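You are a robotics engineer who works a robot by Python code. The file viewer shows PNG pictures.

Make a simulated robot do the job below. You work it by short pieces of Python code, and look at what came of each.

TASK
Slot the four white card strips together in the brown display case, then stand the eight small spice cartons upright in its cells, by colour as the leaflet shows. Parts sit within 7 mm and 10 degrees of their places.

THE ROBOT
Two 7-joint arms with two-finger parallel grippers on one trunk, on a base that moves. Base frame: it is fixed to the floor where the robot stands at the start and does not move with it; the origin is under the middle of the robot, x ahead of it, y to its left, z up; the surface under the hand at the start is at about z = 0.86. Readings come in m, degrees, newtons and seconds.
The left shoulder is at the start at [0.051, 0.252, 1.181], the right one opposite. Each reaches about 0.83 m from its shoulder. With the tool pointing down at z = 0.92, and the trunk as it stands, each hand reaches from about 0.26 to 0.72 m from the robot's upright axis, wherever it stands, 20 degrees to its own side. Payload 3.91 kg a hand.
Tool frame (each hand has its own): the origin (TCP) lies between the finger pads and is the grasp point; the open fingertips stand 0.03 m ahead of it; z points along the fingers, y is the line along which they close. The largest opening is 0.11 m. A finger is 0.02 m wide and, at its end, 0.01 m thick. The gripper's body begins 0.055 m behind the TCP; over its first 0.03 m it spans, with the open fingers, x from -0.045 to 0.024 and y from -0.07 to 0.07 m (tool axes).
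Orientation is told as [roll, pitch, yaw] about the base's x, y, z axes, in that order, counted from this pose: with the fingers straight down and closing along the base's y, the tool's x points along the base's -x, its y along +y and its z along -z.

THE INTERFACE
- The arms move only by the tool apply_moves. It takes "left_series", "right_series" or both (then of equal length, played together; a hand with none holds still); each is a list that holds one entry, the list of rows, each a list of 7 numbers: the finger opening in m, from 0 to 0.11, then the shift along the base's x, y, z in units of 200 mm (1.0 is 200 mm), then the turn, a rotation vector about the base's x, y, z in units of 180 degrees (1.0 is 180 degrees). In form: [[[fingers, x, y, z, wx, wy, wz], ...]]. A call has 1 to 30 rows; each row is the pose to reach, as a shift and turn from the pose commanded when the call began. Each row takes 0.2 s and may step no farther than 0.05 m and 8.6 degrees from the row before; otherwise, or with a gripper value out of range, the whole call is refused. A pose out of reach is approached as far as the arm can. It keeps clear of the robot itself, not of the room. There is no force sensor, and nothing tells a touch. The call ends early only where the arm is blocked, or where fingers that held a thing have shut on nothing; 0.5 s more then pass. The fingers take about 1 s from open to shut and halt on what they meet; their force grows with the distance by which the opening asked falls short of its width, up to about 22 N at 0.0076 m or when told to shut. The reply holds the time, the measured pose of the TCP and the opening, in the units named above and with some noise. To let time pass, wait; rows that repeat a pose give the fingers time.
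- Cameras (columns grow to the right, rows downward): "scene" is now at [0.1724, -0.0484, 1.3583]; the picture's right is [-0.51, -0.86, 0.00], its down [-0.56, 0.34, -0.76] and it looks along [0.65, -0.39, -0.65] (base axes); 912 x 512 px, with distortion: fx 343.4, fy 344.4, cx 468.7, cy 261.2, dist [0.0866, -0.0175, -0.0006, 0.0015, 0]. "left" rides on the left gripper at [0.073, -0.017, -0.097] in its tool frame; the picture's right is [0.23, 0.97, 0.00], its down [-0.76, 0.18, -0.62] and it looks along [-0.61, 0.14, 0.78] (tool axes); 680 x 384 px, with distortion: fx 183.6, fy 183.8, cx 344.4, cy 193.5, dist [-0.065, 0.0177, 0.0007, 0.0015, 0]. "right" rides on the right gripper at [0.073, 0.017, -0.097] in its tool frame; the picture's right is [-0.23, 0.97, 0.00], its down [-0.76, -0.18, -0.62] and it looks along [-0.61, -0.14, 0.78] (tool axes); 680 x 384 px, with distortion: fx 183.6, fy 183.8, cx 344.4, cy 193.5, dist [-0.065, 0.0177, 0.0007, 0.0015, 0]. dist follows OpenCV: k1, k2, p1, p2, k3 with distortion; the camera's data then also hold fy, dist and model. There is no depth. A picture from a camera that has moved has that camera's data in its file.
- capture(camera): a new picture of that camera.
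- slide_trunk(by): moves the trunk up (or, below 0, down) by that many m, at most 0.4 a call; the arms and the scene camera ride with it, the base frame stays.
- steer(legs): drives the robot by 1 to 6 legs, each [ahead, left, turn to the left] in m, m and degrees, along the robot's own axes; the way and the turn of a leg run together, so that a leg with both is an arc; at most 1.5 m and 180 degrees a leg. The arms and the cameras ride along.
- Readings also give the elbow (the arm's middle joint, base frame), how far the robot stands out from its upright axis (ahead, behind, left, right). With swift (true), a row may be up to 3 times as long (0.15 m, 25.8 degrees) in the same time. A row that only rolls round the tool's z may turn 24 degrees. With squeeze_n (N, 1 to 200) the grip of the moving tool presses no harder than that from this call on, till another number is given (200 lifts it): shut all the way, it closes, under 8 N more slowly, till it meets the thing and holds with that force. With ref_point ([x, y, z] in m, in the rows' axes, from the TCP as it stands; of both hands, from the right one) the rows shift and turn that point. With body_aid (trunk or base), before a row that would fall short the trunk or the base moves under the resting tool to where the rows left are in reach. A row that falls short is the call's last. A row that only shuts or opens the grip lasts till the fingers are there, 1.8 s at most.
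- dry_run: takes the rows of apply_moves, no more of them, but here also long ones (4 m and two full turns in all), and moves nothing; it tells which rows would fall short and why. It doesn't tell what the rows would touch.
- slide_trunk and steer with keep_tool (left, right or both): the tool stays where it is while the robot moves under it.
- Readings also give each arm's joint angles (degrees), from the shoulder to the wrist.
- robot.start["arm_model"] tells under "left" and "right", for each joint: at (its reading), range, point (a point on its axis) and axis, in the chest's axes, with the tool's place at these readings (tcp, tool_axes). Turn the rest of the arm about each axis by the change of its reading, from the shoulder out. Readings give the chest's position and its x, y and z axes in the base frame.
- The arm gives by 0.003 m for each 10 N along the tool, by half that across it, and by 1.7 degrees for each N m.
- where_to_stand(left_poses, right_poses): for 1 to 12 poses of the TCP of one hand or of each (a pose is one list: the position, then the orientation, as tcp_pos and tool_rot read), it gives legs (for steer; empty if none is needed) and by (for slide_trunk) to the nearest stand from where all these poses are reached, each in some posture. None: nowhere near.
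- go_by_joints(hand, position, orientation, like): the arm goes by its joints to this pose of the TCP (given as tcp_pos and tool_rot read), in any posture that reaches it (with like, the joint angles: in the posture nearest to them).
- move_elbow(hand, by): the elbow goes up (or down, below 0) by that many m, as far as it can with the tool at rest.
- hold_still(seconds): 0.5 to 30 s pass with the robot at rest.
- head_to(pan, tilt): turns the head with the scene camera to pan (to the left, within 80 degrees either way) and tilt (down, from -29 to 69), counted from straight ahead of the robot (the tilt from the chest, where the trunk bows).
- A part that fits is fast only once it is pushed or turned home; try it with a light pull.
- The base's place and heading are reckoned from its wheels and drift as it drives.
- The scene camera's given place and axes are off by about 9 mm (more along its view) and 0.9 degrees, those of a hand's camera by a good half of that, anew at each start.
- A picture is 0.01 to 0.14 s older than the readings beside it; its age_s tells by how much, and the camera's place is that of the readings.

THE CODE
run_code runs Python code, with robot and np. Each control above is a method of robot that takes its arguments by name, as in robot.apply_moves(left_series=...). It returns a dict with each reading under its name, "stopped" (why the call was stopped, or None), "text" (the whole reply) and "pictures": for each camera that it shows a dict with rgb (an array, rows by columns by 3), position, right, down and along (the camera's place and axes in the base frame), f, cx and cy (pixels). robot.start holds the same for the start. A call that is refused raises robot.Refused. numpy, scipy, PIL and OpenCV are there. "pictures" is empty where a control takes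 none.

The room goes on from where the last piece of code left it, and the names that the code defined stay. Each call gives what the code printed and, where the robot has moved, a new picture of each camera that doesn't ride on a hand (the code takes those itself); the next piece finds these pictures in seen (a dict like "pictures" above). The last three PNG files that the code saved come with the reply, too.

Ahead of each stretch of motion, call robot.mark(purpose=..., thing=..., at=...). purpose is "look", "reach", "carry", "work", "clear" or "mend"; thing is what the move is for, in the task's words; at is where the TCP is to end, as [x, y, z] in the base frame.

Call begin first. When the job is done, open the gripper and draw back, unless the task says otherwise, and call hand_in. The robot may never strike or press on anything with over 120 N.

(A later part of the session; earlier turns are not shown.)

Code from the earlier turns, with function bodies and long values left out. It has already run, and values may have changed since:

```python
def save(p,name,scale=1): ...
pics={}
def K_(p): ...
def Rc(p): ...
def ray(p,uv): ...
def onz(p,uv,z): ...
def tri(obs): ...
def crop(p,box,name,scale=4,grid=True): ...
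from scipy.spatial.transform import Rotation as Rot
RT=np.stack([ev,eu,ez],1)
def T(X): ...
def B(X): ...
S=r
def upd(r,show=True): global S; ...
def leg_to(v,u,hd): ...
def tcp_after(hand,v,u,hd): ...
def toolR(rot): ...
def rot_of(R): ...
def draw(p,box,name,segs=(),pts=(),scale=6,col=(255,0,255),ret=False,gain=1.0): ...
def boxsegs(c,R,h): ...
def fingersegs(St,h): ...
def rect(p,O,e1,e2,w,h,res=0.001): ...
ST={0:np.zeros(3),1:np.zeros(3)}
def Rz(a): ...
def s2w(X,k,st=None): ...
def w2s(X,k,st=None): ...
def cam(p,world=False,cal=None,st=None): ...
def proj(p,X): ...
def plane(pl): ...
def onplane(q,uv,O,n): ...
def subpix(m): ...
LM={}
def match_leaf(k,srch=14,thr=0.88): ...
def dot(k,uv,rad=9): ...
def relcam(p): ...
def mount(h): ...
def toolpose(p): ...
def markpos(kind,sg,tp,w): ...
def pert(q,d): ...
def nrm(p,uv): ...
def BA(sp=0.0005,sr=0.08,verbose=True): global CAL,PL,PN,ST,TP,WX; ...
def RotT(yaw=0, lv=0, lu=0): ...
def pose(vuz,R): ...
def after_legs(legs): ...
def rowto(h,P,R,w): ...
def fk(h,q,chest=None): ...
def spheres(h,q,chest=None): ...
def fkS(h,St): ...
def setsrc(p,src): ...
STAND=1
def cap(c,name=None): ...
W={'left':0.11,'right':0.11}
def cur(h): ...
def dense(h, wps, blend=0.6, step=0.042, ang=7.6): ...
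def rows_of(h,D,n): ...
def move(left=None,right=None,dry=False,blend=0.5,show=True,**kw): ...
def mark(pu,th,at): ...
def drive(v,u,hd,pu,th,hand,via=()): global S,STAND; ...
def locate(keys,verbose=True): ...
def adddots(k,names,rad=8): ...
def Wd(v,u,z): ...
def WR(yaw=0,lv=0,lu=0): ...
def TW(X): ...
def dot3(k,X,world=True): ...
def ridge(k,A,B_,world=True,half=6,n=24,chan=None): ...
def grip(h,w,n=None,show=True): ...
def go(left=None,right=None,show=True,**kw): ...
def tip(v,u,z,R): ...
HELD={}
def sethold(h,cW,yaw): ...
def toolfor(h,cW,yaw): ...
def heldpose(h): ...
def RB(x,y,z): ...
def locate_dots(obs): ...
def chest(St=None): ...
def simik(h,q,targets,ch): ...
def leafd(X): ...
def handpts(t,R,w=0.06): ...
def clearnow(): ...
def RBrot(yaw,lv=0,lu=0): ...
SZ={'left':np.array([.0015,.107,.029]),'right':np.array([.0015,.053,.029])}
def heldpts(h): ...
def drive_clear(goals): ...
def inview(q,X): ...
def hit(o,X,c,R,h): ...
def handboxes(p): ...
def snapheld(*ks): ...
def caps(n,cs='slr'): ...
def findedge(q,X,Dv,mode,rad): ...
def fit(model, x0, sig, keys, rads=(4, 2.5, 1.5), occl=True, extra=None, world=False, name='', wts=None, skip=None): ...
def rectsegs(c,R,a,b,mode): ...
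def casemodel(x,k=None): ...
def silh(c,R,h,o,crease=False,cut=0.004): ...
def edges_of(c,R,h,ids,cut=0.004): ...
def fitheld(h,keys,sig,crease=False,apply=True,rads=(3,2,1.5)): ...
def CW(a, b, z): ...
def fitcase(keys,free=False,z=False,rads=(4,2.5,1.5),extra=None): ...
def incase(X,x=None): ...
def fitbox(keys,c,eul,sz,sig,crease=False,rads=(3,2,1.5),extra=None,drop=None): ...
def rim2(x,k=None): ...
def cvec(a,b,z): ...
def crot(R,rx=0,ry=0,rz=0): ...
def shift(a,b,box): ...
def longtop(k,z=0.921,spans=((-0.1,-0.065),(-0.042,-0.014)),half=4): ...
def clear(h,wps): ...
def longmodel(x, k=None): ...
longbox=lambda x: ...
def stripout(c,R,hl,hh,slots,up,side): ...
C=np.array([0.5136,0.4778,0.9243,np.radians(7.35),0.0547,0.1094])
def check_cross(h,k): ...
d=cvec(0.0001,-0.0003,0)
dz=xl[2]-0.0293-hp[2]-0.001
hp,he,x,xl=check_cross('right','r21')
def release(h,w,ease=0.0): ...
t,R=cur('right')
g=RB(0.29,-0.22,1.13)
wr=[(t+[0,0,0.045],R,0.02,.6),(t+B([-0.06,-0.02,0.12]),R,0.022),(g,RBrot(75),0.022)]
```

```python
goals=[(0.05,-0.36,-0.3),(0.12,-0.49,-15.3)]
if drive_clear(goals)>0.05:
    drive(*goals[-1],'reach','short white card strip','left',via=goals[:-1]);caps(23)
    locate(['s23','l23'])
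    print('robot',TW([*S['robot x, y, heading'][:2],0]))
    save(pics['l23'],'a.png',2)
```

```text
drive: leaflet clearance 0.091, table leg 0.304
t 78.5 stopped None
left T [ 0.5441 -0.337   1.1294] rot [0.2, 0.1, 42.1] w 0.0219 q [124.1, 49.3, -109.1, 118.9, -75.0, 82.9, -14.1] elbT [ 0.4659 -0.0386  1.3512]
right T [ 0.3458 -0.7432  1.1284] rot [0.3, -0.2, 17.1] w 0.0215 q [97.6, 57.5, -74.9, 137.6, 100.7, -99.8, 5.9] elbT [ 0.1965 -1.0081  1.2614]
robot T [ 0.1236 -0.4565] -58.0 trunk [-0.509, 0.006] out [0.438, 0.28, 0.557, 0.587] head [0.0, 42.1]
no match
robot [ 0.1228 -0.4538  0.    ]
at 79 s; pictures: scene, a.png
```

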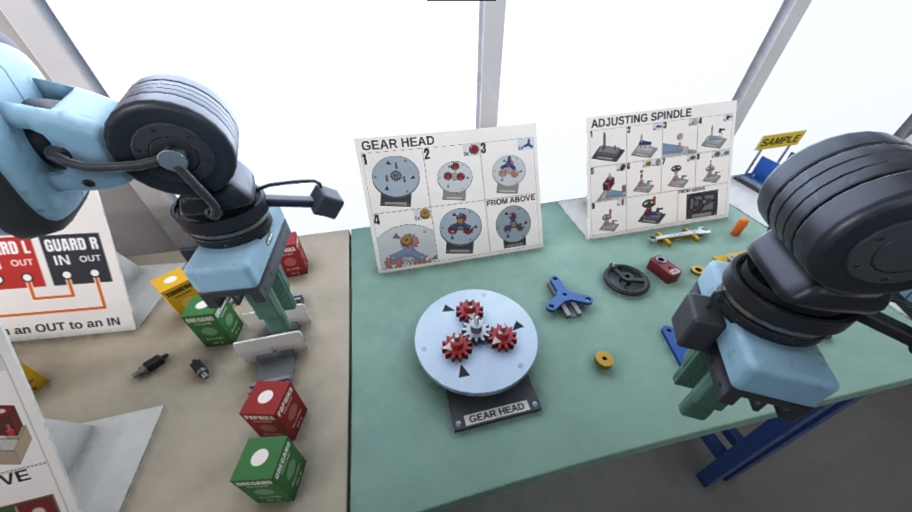

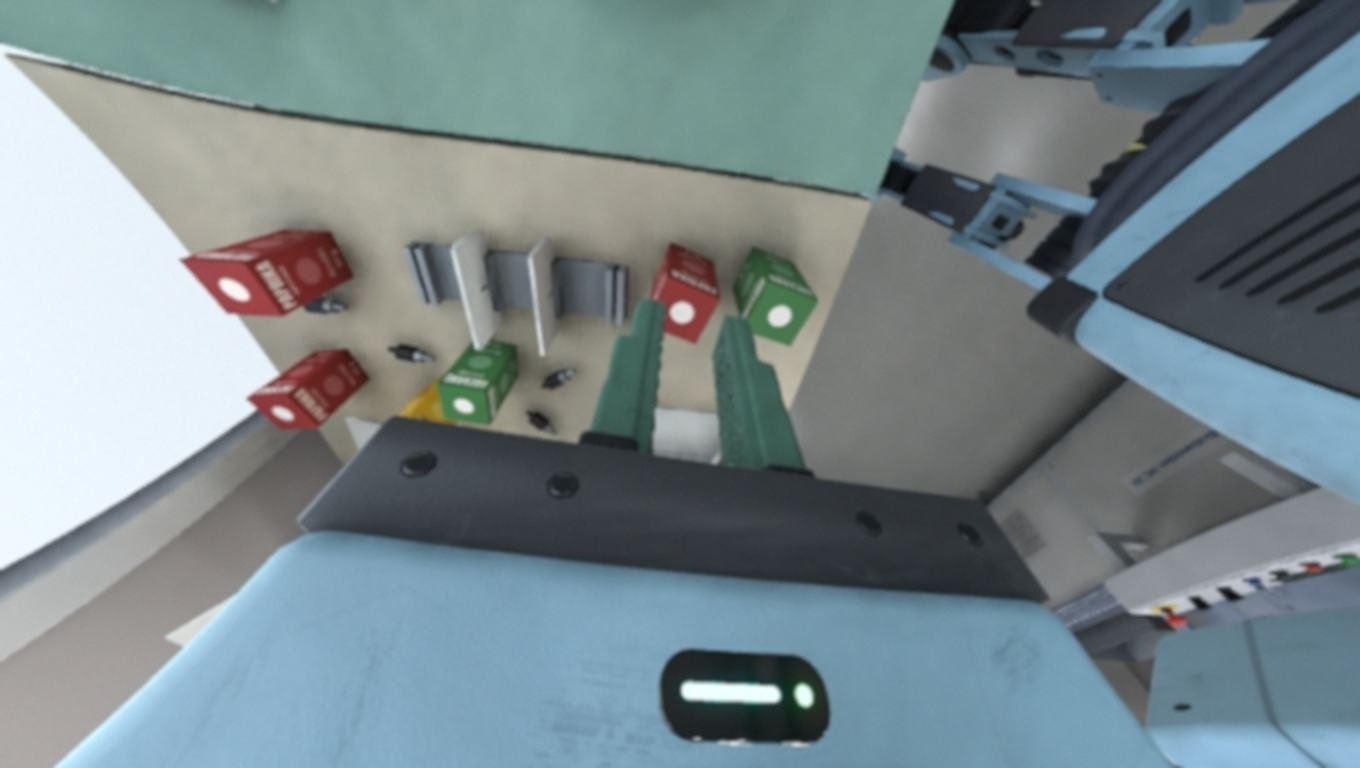

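```python
locate_dots([('l23',['G1','R1','R3','G2','R2']),('s23',['R1','G1'])])
def fitstrip(k,v0):
    c,e,s_=fitbox([k],np.array([v0,-0.2577,0.893]),[0,0,-0.3],np.array([.0015,.0521,.0293]),[.004,.004,.001,1e-6,.01,.01,1e-6,1e-6,1e-6],rads=(2.5,1.5));print(c,e)
    R=RT@Rot.from_euler('xyz',e,degrees=True).as_matrix()
    draw(cam(k,True),(250,30,450,240),'a.png',stripout(B(c),R,.0521,.0293,[0],-1,1)+stripout(B(c),R,.0521,.0293,[0],-1,-1),scale=6)
    return c,e
R=WR(89.7,0,-12);g=tip(0.741,-0.234,0.937,R)
wp=[(tip(0.725,-0.245,0.995,R),R),(g,R,None,.7)]
full=wp+[(tip(0.741,-0.234,0.901,R),R)]
if clear('left',full)>0.035 and move(left=full,dry=True):
    mark('reach','short white card strip',g);go(left=wp);clearnow();caps(24)
    c,e=fitstrip('l24',0.741);print('tip',TW(cur('left')[0]+0.03*cur('left')[1][:,2]))
```

```text
skip l23 R3 37.18946699629574
skip l23 R2 28.7805820184681
skip s23 R1 34.12414308274791
stand 5 4 shift [ 0.0025 -0.0133] deg -0.7 rms 0.36
left leaflet clearance arm 0.060 (end 0.060) hand 0.142 (end 0.170) q [ 100.   39. -120.   69.  -87.   72.  -45.] elbow [ 0.515  -0.1154  1.2473]
11 rows: every row is in reach
t 81.1 stopped None
left T [ 0.735  -0.22    0.9681] rot [0.0, -12.1, 46.9] w 0.0219 q [103.2, 40.9, -117.9, 71.9, -87.2, 76.3, -44.5] elbT [ 0.5045 -0.0854  1.2644]
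right T [ 0.3455 -0.7429  1.1288] rot [0.2, -0.1, 17.1] w 0.0215 q [97.7, 57.5, -74.8, 137.6, 100.7, -99.8, 5.9] elbT [ 0.1976 -1.0067  1.2594]
robot T [ 0.1236 -0.4567] -58.0 trunk [-0.509, 0.006] out [0.6, 0.28, 0.526, 0.586] head [0.0, 42.1]
{"left joints allow a turn about the tool's z of": [120.0, -220.0]}
left now arm 0.074 hand 0.157
right now arm 0.605 hand 0.524
box {'l24': (57, 0.14)}
[ 0.7414 -0.2583  0.899 ] [-0.0008  0.3549 -0.5609]
tip [ 0.7404 -0.2345  0.9388]
at 81 s; pictures: scene, a.png
```

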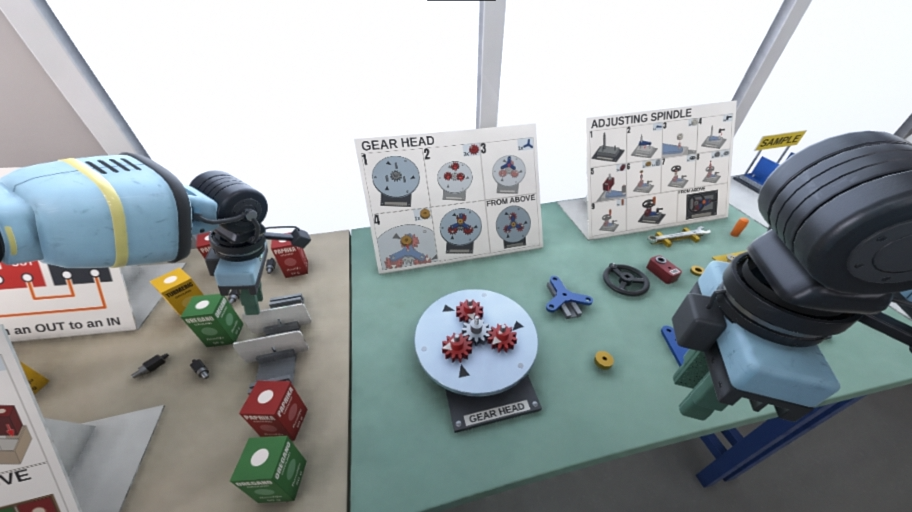

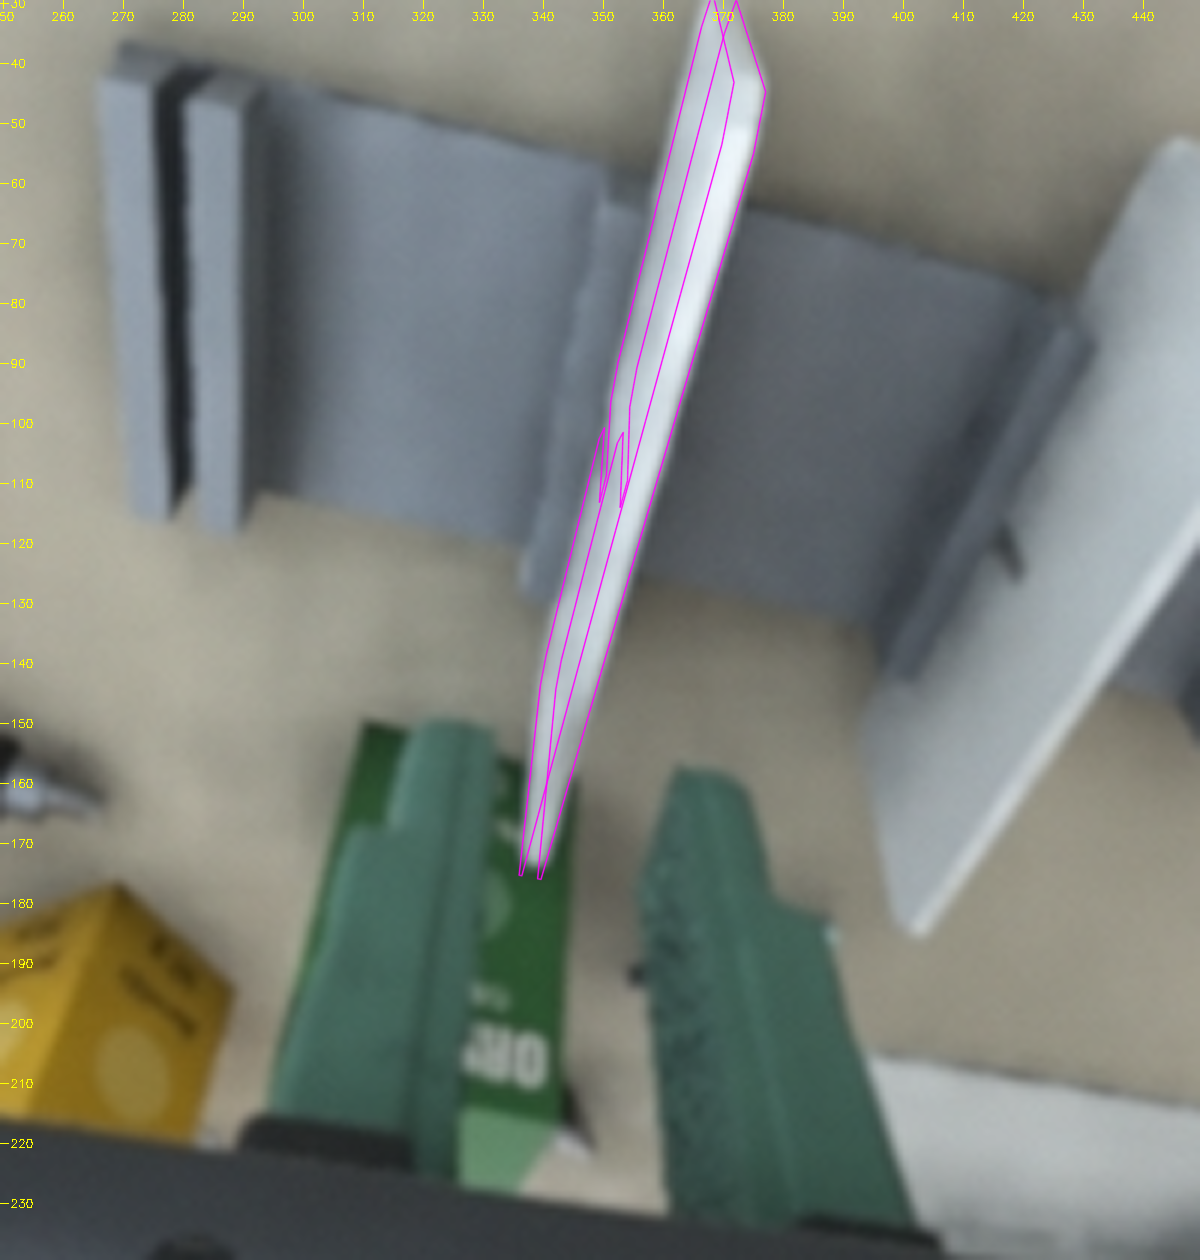

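```python
def wvec(v,u,z): return Rz(-ST[STAND][2])@B([v,u,z])
t,R=cur('left');g=t+wvec(0.0008,0.0,0.902-0.9385)
mark('reach','short white card strip',g)
go(left=[(g,R,None,.45)],show=False);grip('left',0.0,15)
assert 0.001<S['left_width']<0.005
SZ['left']=np.array([.0015,.0521,.0293]);sethold('left',(TW(cur('left')[0])[0],-0.258,0.893),-0.3)
c,Ro=HELD['left'];c[1]=0;HELD['left']=(c,Rot.from_euler('xyz',[168,0,-90],degrees=True).as_matrix());print(c)
caps(25,'l')
t,R=cur('left');g=RB(0.33,0.24,1.13)
wp=[(t+[0,0,0.03],R,None,.4),(t+[0,0,0.135],R,None),(g,RBrot(7.4)@Rot.from_euler('y',-12,degrees=True).as_matrix(),None)]
print(rot_of(wp[-1][1]))
if clear('left',wp)>0.04 and rot_of(wp[-1][1])[1]<0:
    mark('carry','short white card strip',g);go(left=wp);caps(26)
    for goals in ([(0.11,-0.10,9.7)],[(0.08,-0.30,4.7),(0.11,-0.10,9.7)],[(0.09,-0.10,14.7)]): drive_clear(goals)
```

```text
{"left joints allow a turn about the tool's z of": [120.0, -220.0]}
left width 0.0025 stopped None [ 0.7417 -0.2412  0.9315] [0.1, -12.1, 46.9] t 83.6
[0.0245 0.     0.0341]
[  0.  -12.  -50.6]
left leaflet clearance arm 0.065 (end 0.196) hand 0.119 (end 0.183) q [ 127.   59. -109.  137.  -88.   82.  -96.] elbow [ 0.4428 -0.0137  1.3421]
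t 88.1 stopped None
left T [ 0.5031 -0.3072  1.1263] rot [-0.3, -11.8, -50.6] w 0.0025 q [128.1, 58.5, -110.3, 136.9, -87.4, 81.3, -96.2] elbT [0.4321 0.0036 1.3465]
right T [ 0.3456 -0.7429  1.1287] rot [0.2, -0.1, 17.1] w 0.0215 q [97.6, 57.5, -74.9, 137.5, 100.7, -99.7, 5.9] elbT [ 0.1971 -1.0094  1.2596]
robot T [ 0.1236 -0.4567] -58.0 trunk [-0.509, 0.006] out [0.365, 0.28, 0.591, 0.586] head [0.0, 42.1]
{"left joints allow a turn about the tool's z of": [70.0, -260.0]}
!! off left [-0.0003  0.0005 -0.0037]
drive: leaflet clearance 0.020, table leg 0.281
drive: leaflet clearance 0.066, table leg 0.295
drive: leaflet clearance 0.028, table leg 0.284
at 88 s; pictures: scene
```

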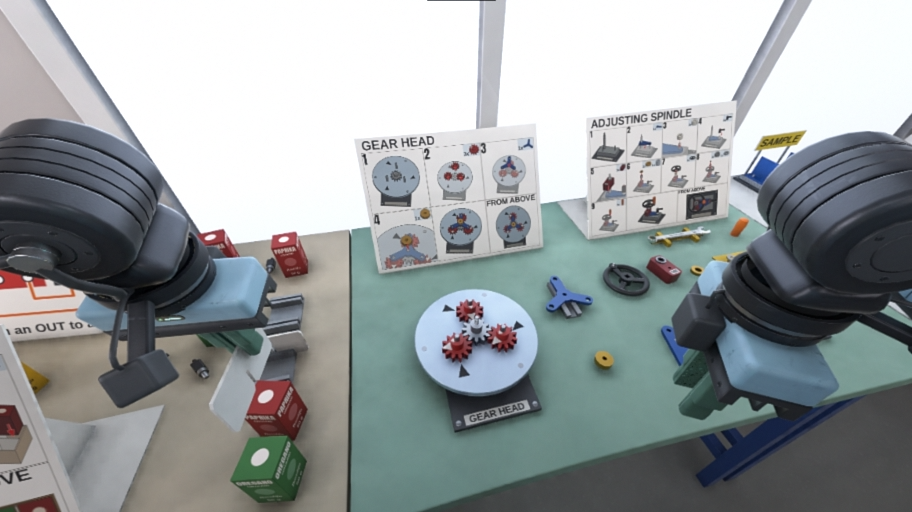

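```python
drive(0.11,-0.09,9.7,'reach','short white card strip','right',via=[(0.08,-0.30,4.7)]);caps(27)
locate(['s27','l27']);print('robot',TW([*S['robot x, y, heading'][:2],0]))
R=WR(89.7,0,-12);g=tip(0.676,-0.234,0.937,R)
wp=[(tip(0.655,-0.24,1.0,R),R),(g,R,None,.7)]
full=wp+[(tip(0.676,-0.234,0.901,R),R)]
if len(LM['l27'])>20 and clear('right',full)>0.035 and move(right=full,dry=True):
    mark('reach','short white card strip',g);go(right=wp);clearnow();caps(28)
    c,e=fitstrip('r28',0.676);print('tip',TW(cur('right')[0]+0.03*cur('right')[1][:,2]))
```

```text
t 92.6 stopped None
left T [0.3782 0.2126 1.1287] rot [-0.2, -11.8, -25.0] w 0.0025 q [128.1, 58.3, -110.3, 136.9, -87.3, 81.3, -96.1] elbT [0.1845 0.4658 1.3456]
right T [ 0.423  -0.2482  1.1292] rot [0.2, -0.2, 42.6] w 0.0215 q [97.6, 57.5, -74.9, 137.6, 100.7, -99.7, 5.9] elbT [ 0.4063 -0.5522  1.2619]
robot T [ 0.0963 -0.0836] -32.6 trunk [-0.509, 0.005] out [0.365, 0.28, 0.591, 0.585] head [0.0, 42.1]
stand 6 [186, 135] shift [ 0.0079 -0.0071] deg -0.83 rms 0.24
robot [ 0.1041 -0.0907  0.    ]
right leaflet clearance arm 0.139 (end 0.140) hand 0.111 (end 0.134) q [ 78.  40. -81.  76.  85. -74. -45.] elbow [ 0.4459 -0.4794  1.1655]
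12 rows: every row is in reach
t 95.0 stopped None
left T [0.3783 0.2124 1.129 ] rot [-0.1, -11.8, -25.0] w 0.0025 q [128.2, 58.4, -110.2, 137.0, -87.3, 81.3, -96.0] elbT [0.1845 0.4658 1.3456]
right T [ 0.6704 -0.225   0.9663] rot [0.2, -12.2, 47.3] w 0.0215 q [80.5, 41.2, -79.3, 79.3, 85.5, -77.5, -43.6] elbT [ 0.4461 -0.4723  1.1787]
robot T [ 0.0963 -0.0835] -32.6 trunk [-0.509, 0.005] out [0.592, 0.28, 0.591, 0.522] head [0.0, 42.1]
{"right joints allow a turn about the tool's z of": [210.0, -120.0]}
left now arm 0.239 hand 0.136
right now arm 0.141 hand 0.127
box {'r28': (56, 0.15)}
[ 0.6764 -0.2575  0.8931] [-0.0002 -0.2597 -0.2155]
tip [ 0.6761 -0.2341  0.937 ]
at 95 s; pictures: scene, a.png
```

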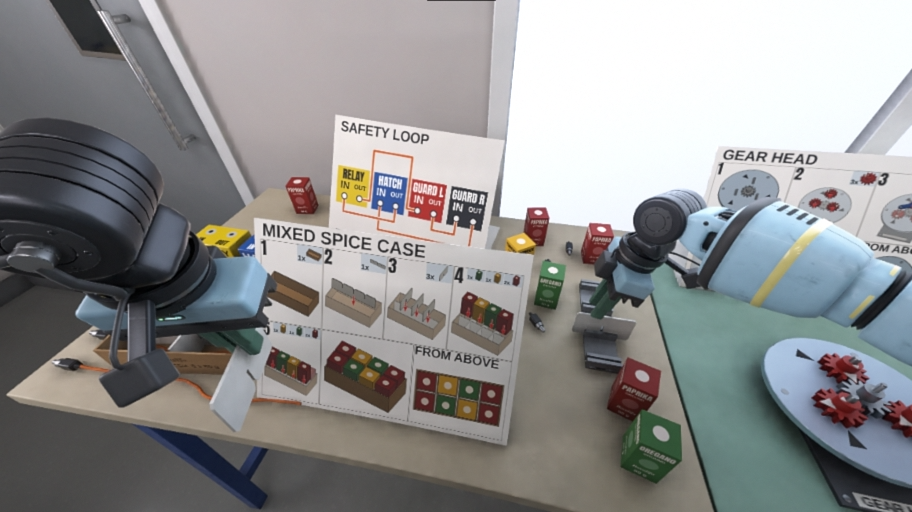

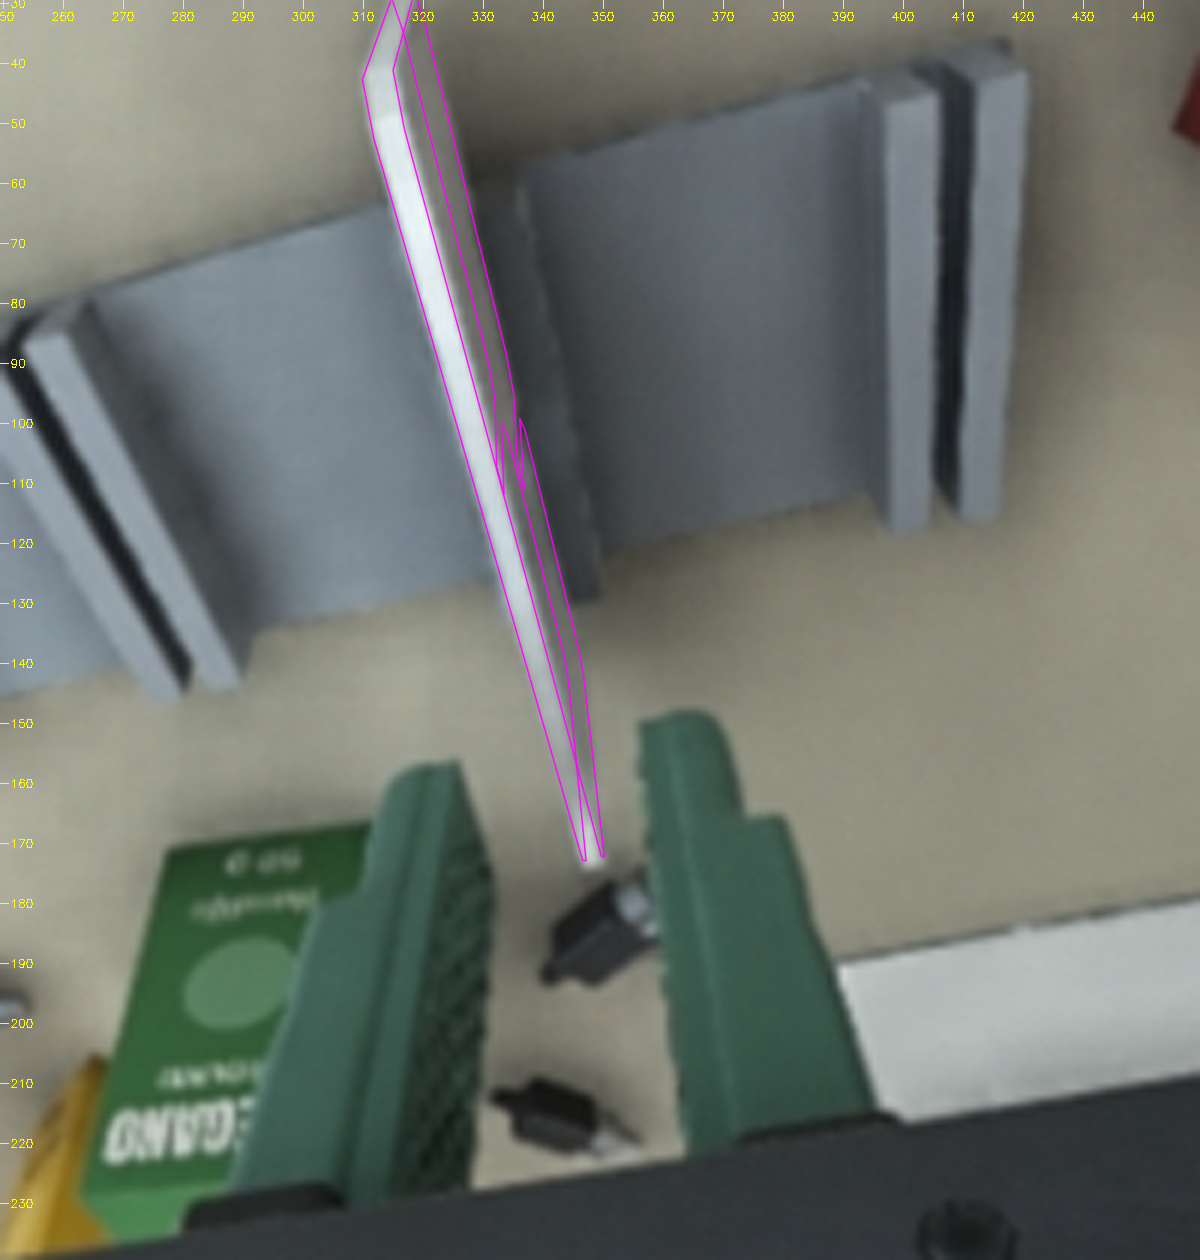

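```python
t,R=cur('right');g=t+wvec(0.0003,0.0003,0.902-0.937)
mark('reach','short white card strip',g)
go(right=[(g,R,None,.45)],show=False);grip('right',0.0,15)
assert 0.001<S['right_width']<0.005
sethold('right',(TW(cur('right')[0])[0],-0.2572,0.8935),-0.3)
c,Ro=HELD['right'];c[1]=0;HELD['right']=(c,Rot.from_euler('xyz',[168,0,-90],degrees=True).as_matrix());print(c)
t,R=cur('right');g=RB(0.32,-0.21,1.13)
wp=[(t+[0,0,0.03],R,None,.4),(t+[0,0,0.135],R,None),(g,RBrot(7.4)@Rot.from_euler('y',-12,degrees=True).as_matrix(),None)]
if clear('right',wp)>0.04:
    mark('carry','short white card strip',g);go(right=wp);caps(29)
    goals=[(0.08,0.56,-0.3)]
    if S['right_width']>0.001 and drive_clear(goals)>0.045:
        drive(*goals[-1],'carry','short white card strips','right');caps(30)
        locate(['s30','r30']);print('robot',TW([*S['robot x, y, heading'][:2],0]))
        print(fitcase(['s30']))
```

```text
{"right joints allow a turn about the tool's z of": [220.0, -120.0]}
right width 0.0023 stopped None [ 0.6774 -0.2393  0.9316] [0.1, -12.2, 47.2] t 97.5
[0.0256 0.     0.0334]
right leaflet clearance arm 0.139 (end 0.234) hand 0.090 (end 0.139) q [ 95.  56. -73. 139.  88. -98.  75.] elbow [ 0.4103 -0.5558  1.2521]
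t 101.2 stopped None
left T [0.3782 0.2123 1.1288] rot [-0.1, -11.8, -25.0] w 0.0025 q [128.2, 58.4, -110.2, 137.0, -87.3, 81.3, -96.0] elbT [0.1845 0.4658 1.3456]
right T [ 0.4492 -0.2311  1.1294] rot [-0.1, -11.9, -25.1] w 0.0023 q [96.1, 56.2, -73.6, 139.7, 88.5, -97.5, 75.2] elbT [ 0.4096 -0.5475  1.2554]
robot T [ 0.0963 -0.0835] -32.6 trunk [-0.509, 0.005] out [0.365, 0.28, 0.591, 0.582] head [0.0, 42.1]
{"right joints allow a turn about the tool's z of": [90.0, -240.0]}
drive: leaflet clearance 0.072, table leg 0.349
t 107.3 stopped None
left T [0.3912 0.7917 1.1281] rot [-0.1, -11.8, -35.5] w 0.0025 q [128.2, 58.4, -110.2, 137.0, -87.3, 81.3, -96.0] elbT [0.2414 1.0741 1.3451]
right T [0.3798 0.3429 1.1289] rot [-0.1, -11.9, -35.5] w 0.0023 q [96.1, 56.3, -73.6, 139.7, 88.5, -97.5, 75.1] elbT [0.2862 0.0404 1.2555]
robot T [0.0668 0.5519] -42.5 trunk [-0.509, 0.006] out [0.365, 0.28, 0.59, 0.583] head [0.0, 42.1]
stand 7 [59, 160] shift [0.0193 0.0011] deg -0.84 rms 0.19
robot [0.086 0.553 0.   ]
case {'s30': (119, 0.2)}
[0.5144 0.4789 0.9243 0.1323 0.0547 0.1094]
at 107 s; pictures: scene
```

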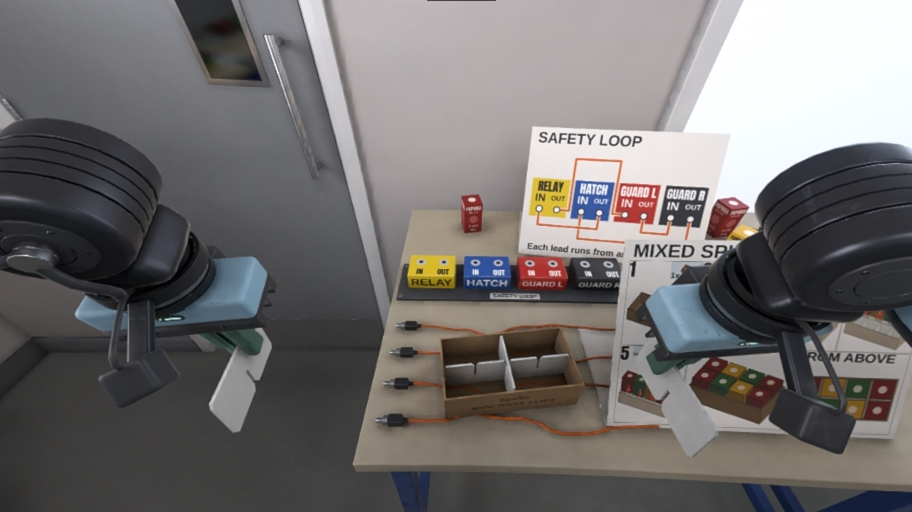

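```python
fitheld('left',['s30','l30','l29'],[.0003,.002,.001,.01,.003,.003,1e-6,1e-6,1e-6])
fitheld('right',['s30','s29','r30','r29'],[.0003,.002,.001,.01,.003,.003,1e-6,1e-6,1e-6])
ims=[]
for h,k in [('left','l30'),('right','r29')]:
    St=pics[k]['S'];t=np.array(St[h+'_tcp_pos']);R=toolR(St[h+'_tool_rot']);c,Ro=HELD[h]
    ims.append(draw(cam(k),(290,25,400,185),'',stripout(t+R@c,R@Ro,.0521,.0293,[0],-1,1 if h=='left' else -1),scale=7,ret=True))
save(np.hstack(ims),'b.png')
cy=np.degrees(C[3])-90
p1,R1=toolfor('right',CW(-0.02,-0.056,1.02),cy);p2,_=toolfor('right',CW(0.0005,-0.0543,0.9243+0.0293+0.007),cy)
wr=[(p1,R1),(p2,R1,None,.6)]
if clear('right',wr+[(p2-[0,0,.07],R1)])>0.03:
    mark('carry','short white card strip',p2)
    go(right=wr);caps(31);hp,he,x,xl=check_cross('right','r31')
```

```text
held left {'s30': (43, 0.23), 'l30': (39, 0.14), 'l29': (36, 0.14)}
  d mm [-0.0355 -0.5695 -0.3847] deg [-0.0551 -0.4414 -0.1414] size [0.0015 0.0521 0.0293]
  in tool [25.1274  0.0355 34.3822] [167.945    0.4612 -89.9537]
held right {'s30': (37, 0.67), 's29': (42, 0.32), 'r30': (36, 0.17), 'r29': (36, 0.16)}
  d mm [ 0.4044  0.3933 -0.8766] deg [0.6165 0.0005 0.1514] size [0.0015 0.0521 0.0294]
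  in tool [25.392  -0.4044 34.3856] [168.6165  -0.0311 -90.1482]
right leaflet clearance arm 0.040 (end 0.040) hand 0.043 (end 0.043) q [ 79.  32. -89. 101.  62. -79.  64.] elbow [0.3679 0.147  1.1577]
t 109.6 stopped None
left T [0.3911 0.7921 1.1282] rot [-0.1, -11.9, -35.5] w 0.0025 q [128.0, 58.3, -110.3, 136.9, -87.4, 81.2, -96.1] elbT [0.2414 1.0741 1.3451]
right T [0.5231 0.432  1.001 ] rot [-0.1, -11.7, -35.4] w 0.0023 q [84.7, 33.2, -84.9, 105.1, 67.9, -85.6, 64.4] elbT [0.3616 0.1483 1.1867]
robot T [0.0668 0.552 ] -42.5 trunk [-0.509, 0.006] out [0.493, 0.28, 0.591, 0.473] head [0.0, 42.1]
{"right joints allow a turn about the tool's z of": [130.0, -240.0]}
by readings [  2.2612 -54.736  962.1804] [  0.3162  -0.0975 -82.7098]
 {'r31': (133, 0.1)}
[0.5127 0.4765 0.9242] 7.629291953139905 vs case [  3.0453 -53.612  962.1804]
 {'r31': (36, 0.06)}
[0.5132 0.4765 0.9226] 7.537916596034511 vs long [  2.6675 -53.5458 962.1804]
at 110 s; pictures: scene, b.png, a.png
```

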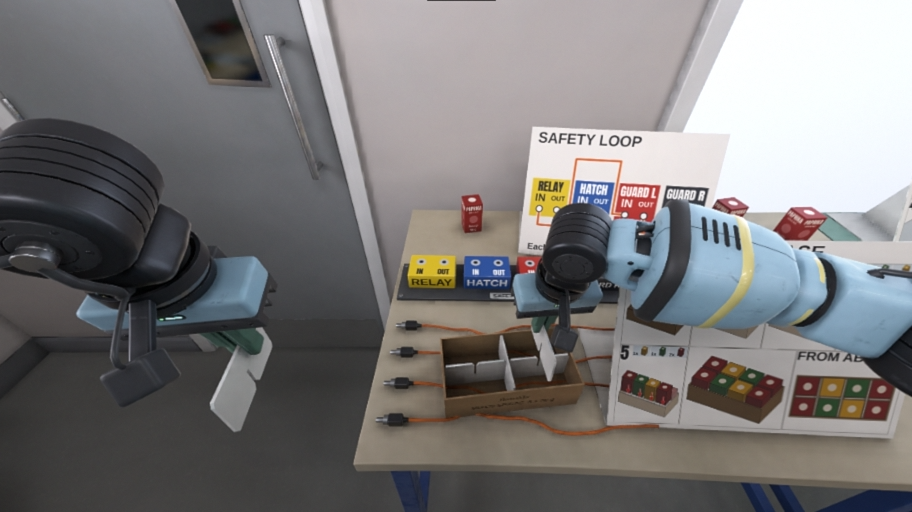

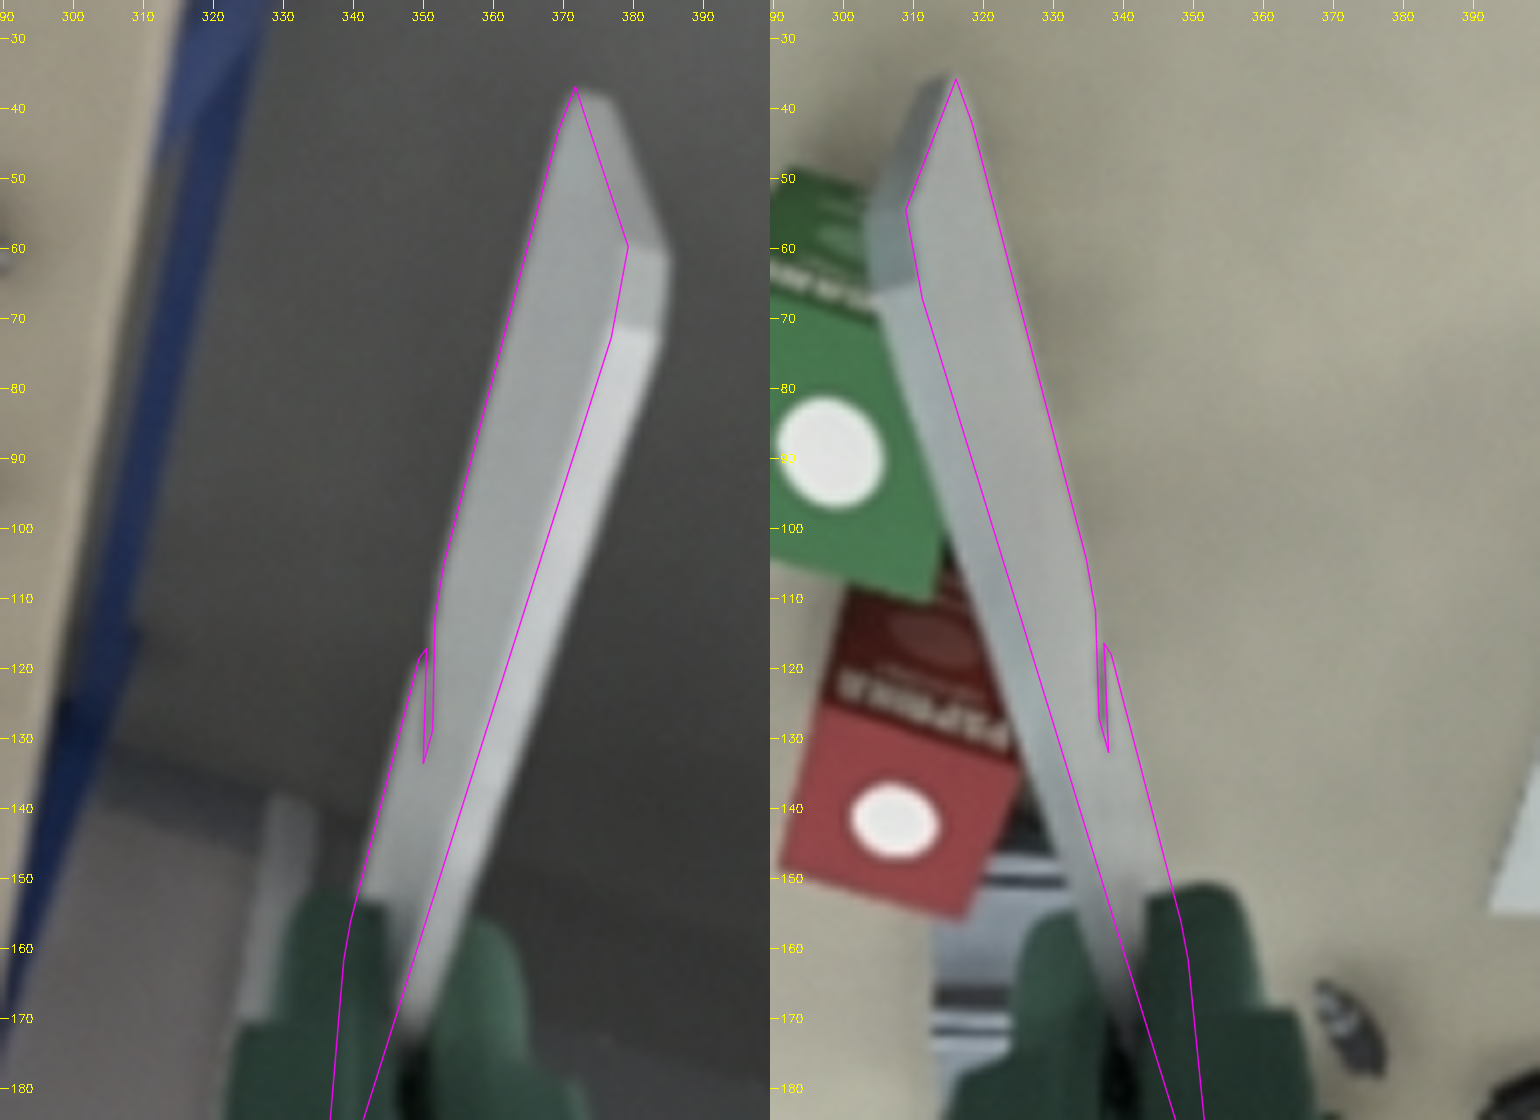

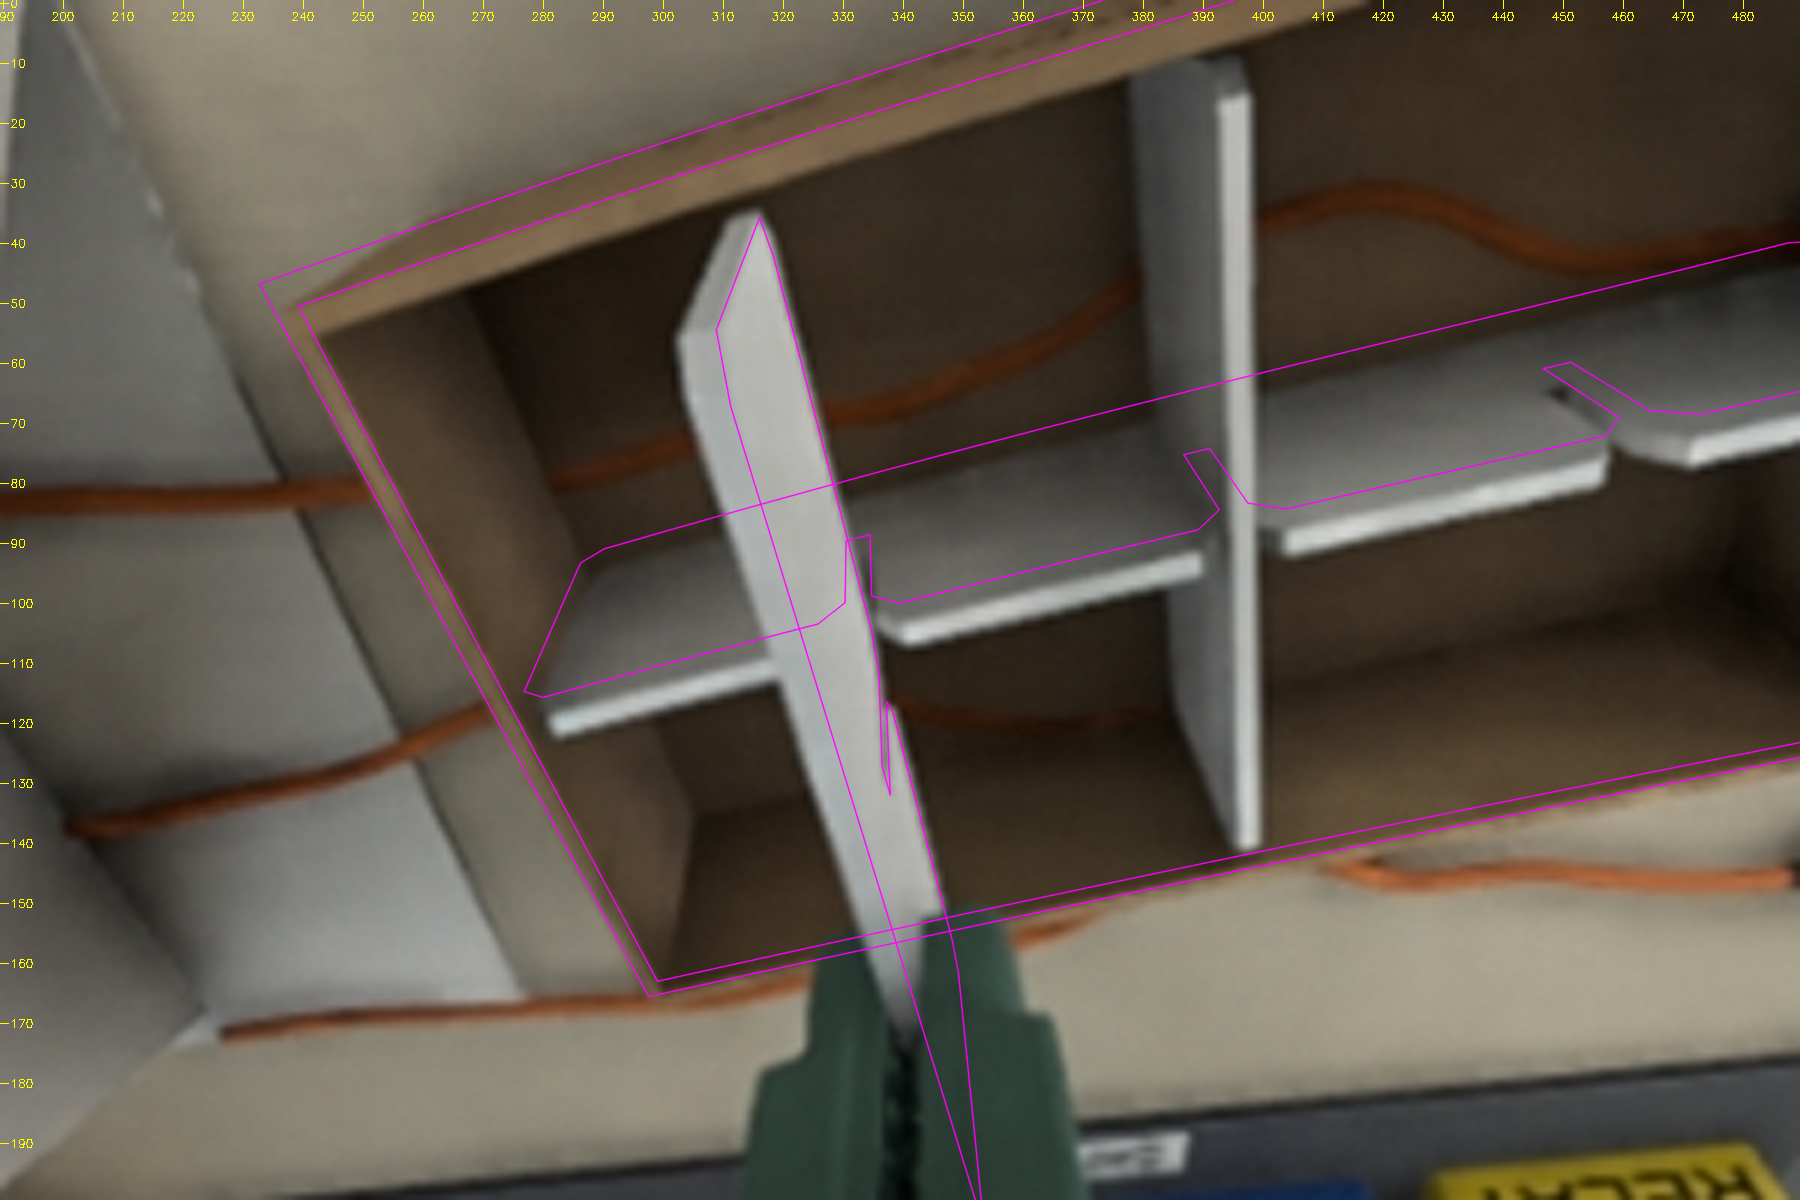

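```python
HELD['right']=(np.array([0.0258,-0.0001,0.0332]),Rot.from_euler('xyz',[167.85,0.1,-89.95],degrees=True).as_matrix())
fitheld('right',['r31'],[.0003,.002,1e-6,1e-6,.003,.003,1e-6,1e-6,1e-6],crease=True,rads=(2,1.5))
CROSS=[0.0]
def gridtop(x,k=None):
    c=B(x[:3]);R=RT@Rz(x[3]);P=lambda a,b:c+R@[a,b,0];o=[]
    for b0,b1 in[(-.103,-.061),(-.048,-.007),(.007,.048),(.061,.103)]: o.append((P(0,b0),P(0,b1),'ridge'))
    for b in CROSS: o.append((P(-.047,b),P(.047,b),'ridge'))
    return o
def casefit(k,extra=None):
    g=fit(gridtop,[C[0]+.0007,C[1],0.922,C[3]],[.01,.01,1e-6,.02],[k],(7,3,2),world=True,extra=extra)
    x=fit(rim2,[g[0]-.0009,g[1],C[2],g[3],C[4],C[5],0.0015],[.01,.01,.01,.05,1e-6,1e-6,1e-6],[k],(2,1.5,1.2),world=True,extra=extra)
    g=fit(gridtop,[x[0]+.0009,x[1],x[2]-.0024,x[3]],[.01,.01,1e-6,.02],[k],(3,2),world=True,extra=extra)
    return x,g
def check_cross(h,k):
    hp,he=heldpose(h);print('by readings',incase(hp)*1000,he)
    x,xl=casefit(k);print(x[:3],np.degrees(x[3]),'vs case',incase(hp,x)*1000);print(xl[:3],np.degrees(xl[3]),'vs grid',incase(hp,xl)*1000)
    sg=stripout(B([xl[0],xl[1],xl[2]-.0293]),RT@Rz(xl[3]),.1072,.0293,[-.054,0,.054],1,-1)
    sg+=stripout(B(hp),RT@Rot.from_euler('xyz',he,degrees=True).as_matrix(),SZ[h][1],.0293,[0],-1,-1 if h=='right' else 1)
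    sg+=[s[:2] for s in rim2(x)]
    draw(cam(k,True),(200,0,500,190),'a.png',sg,scale=6)
    return hp,he,x,xl
hp,he,x,xl=check_cross('right','r31')
```

```text
held right {'r31': (49, 0.16)}
  d mm [ 0.0921 -0.0832  0.    ] deg [-0.      0.1145 -0.0085] size [0.0015 0.0521 0.0294]
  in tool [25.8814 -0.192  33.1823] [167.85    -0.0102 -89.9176]
by readings [  1.5388 -54.5191 963.2591] [ -0.4498  -0.0713 -82.9398]
 {'r31': (47, 0.08)}
 {'r31': (142, 0.1)}
 {'r31': (47, 0.08)}
[0.5158 0.477  0.9242] 7.659035660969162 vs case [ -0.7984 -53.4092 963.2591]
[0.5171 0.478  0.9218] 7.387452549119827 vs grid [ -1.9785 -54.2478 963.2591]
at 110 s; pictures: a.png
```

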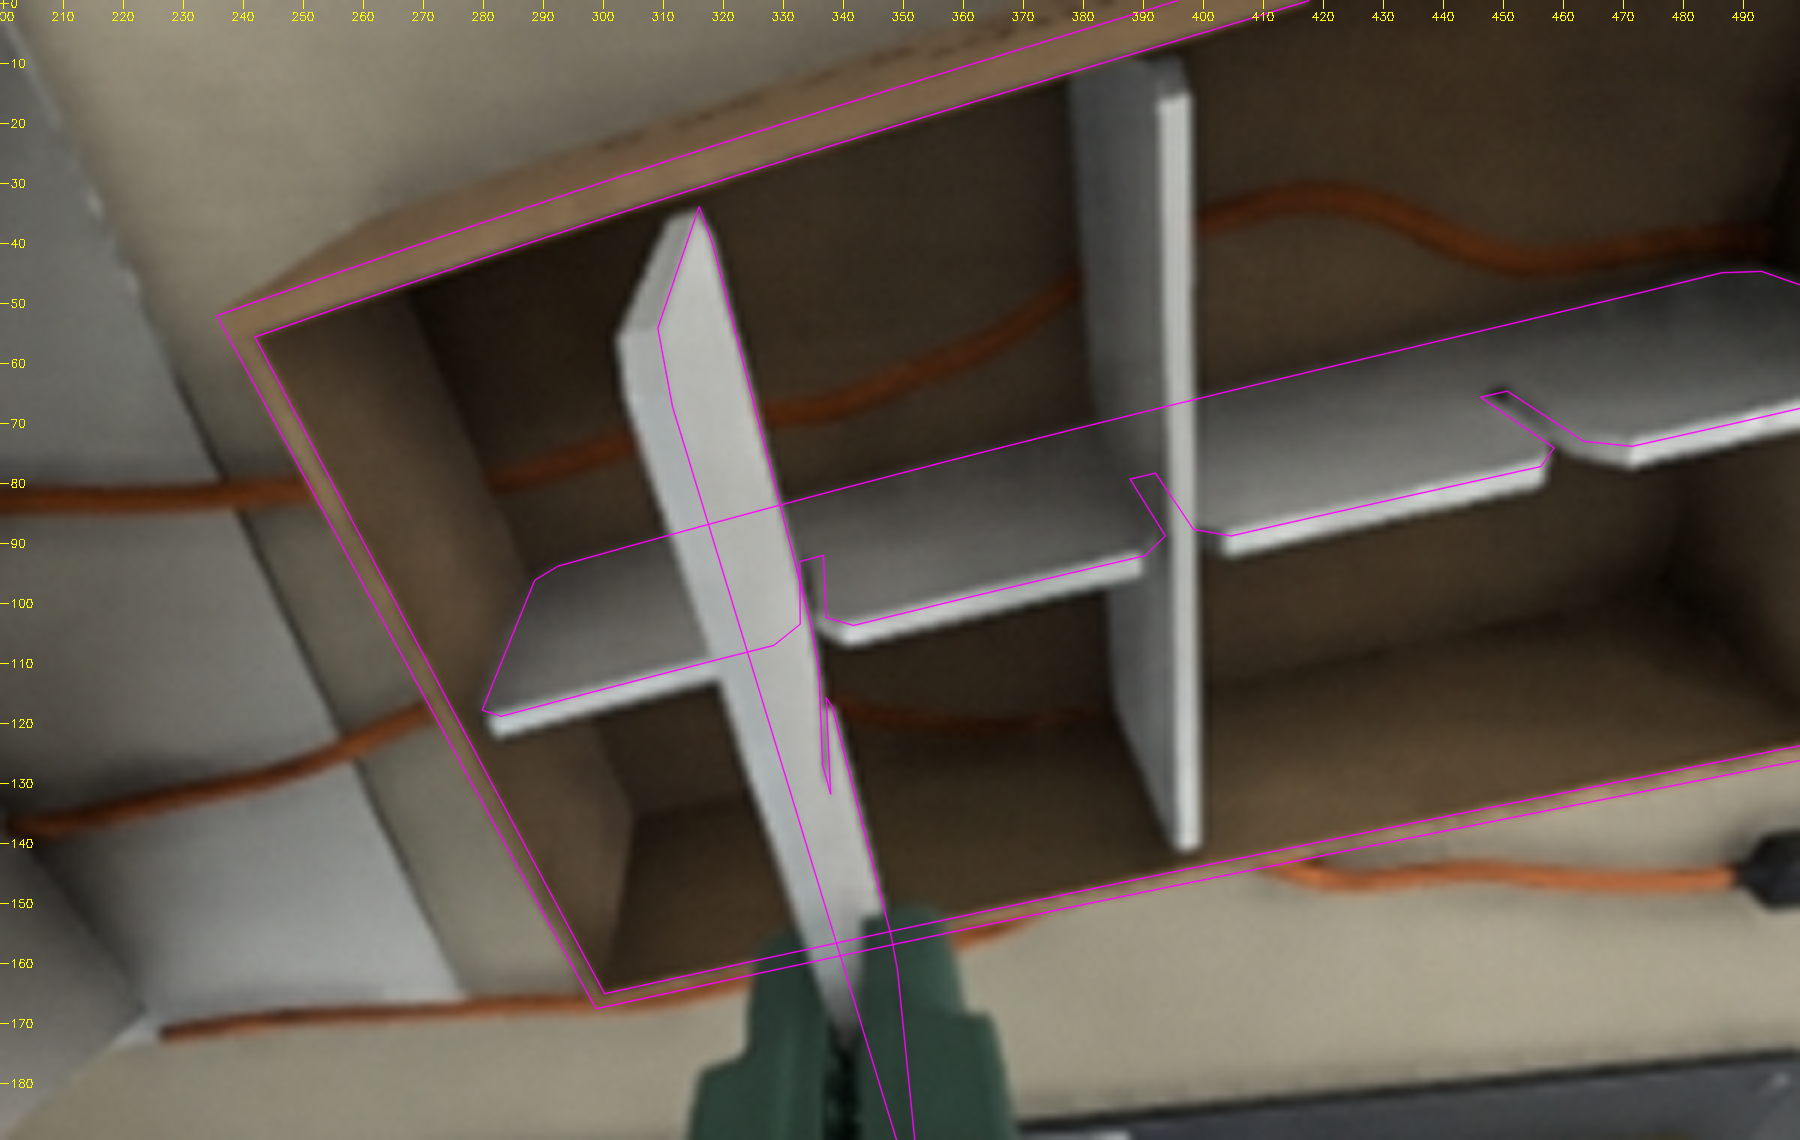

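```python
def XW(x,a,b,z): return np.array([x[0],x[1],0])+Rz(x[3])@[a,b,z]
def insert_cross(h,xl,a,b,yaw,hp):
    zf=xl[2]-0.0293-0.0008
    P=lambda z:toolfor(h,XW(xl,a,b,z),yaw-90)
    g,R=P(zf);mark('work','short white card strip',g)
    go(**{h:[(P(hp[2]-0.004)[0],R,None,.12),(P(hp[2]-0.02)[0],R,None,.14),(P(zf+0.005)[0],R,None,.22),(g,R,None,.1)]},show=False)
    print('err',T(cur(h)[0]-g)*1000)
insert_cross('right',xl,-0.0008,-0.0545,7.5,hp);caps(32);clearnow()
hp,he,x,xl=check_cross('right','r32');print('top above long top',(hp[2]+.0293-xl[2])*1000)
draw(cam('s32',True),(425,310,595,425),'b.png',[],scale=9,gain=1.3)
```

```text
{"right joints allow a turn about the tool's z of": [160.0, -240.0]}
err [-0.9658 -0.0394  0.5586]
left now arm 0.483 hand 0.438
right now arm 0.041 hand 0.043
by readings [  1.6562 -54.8476 892.2638] [ -0.1492  -0.3642 -82.7026]
 {'r32': (50, 0.08)}
 {'r32': (105, 0.14)}
 {'r32': (50, 0.08)}
[0.5156 0.4782 0.924 ] 7.468809825016942 vs case [ -0.5186 -55.0273 892.2638]
[0.5162 0.4785 0.9216] 7.072739507787997 vs grid [ -0.7219 -55.1811 892.2638]
top above long top -0.08185405219596209
at 112 s; pictures: scene, a.png, b.png
```

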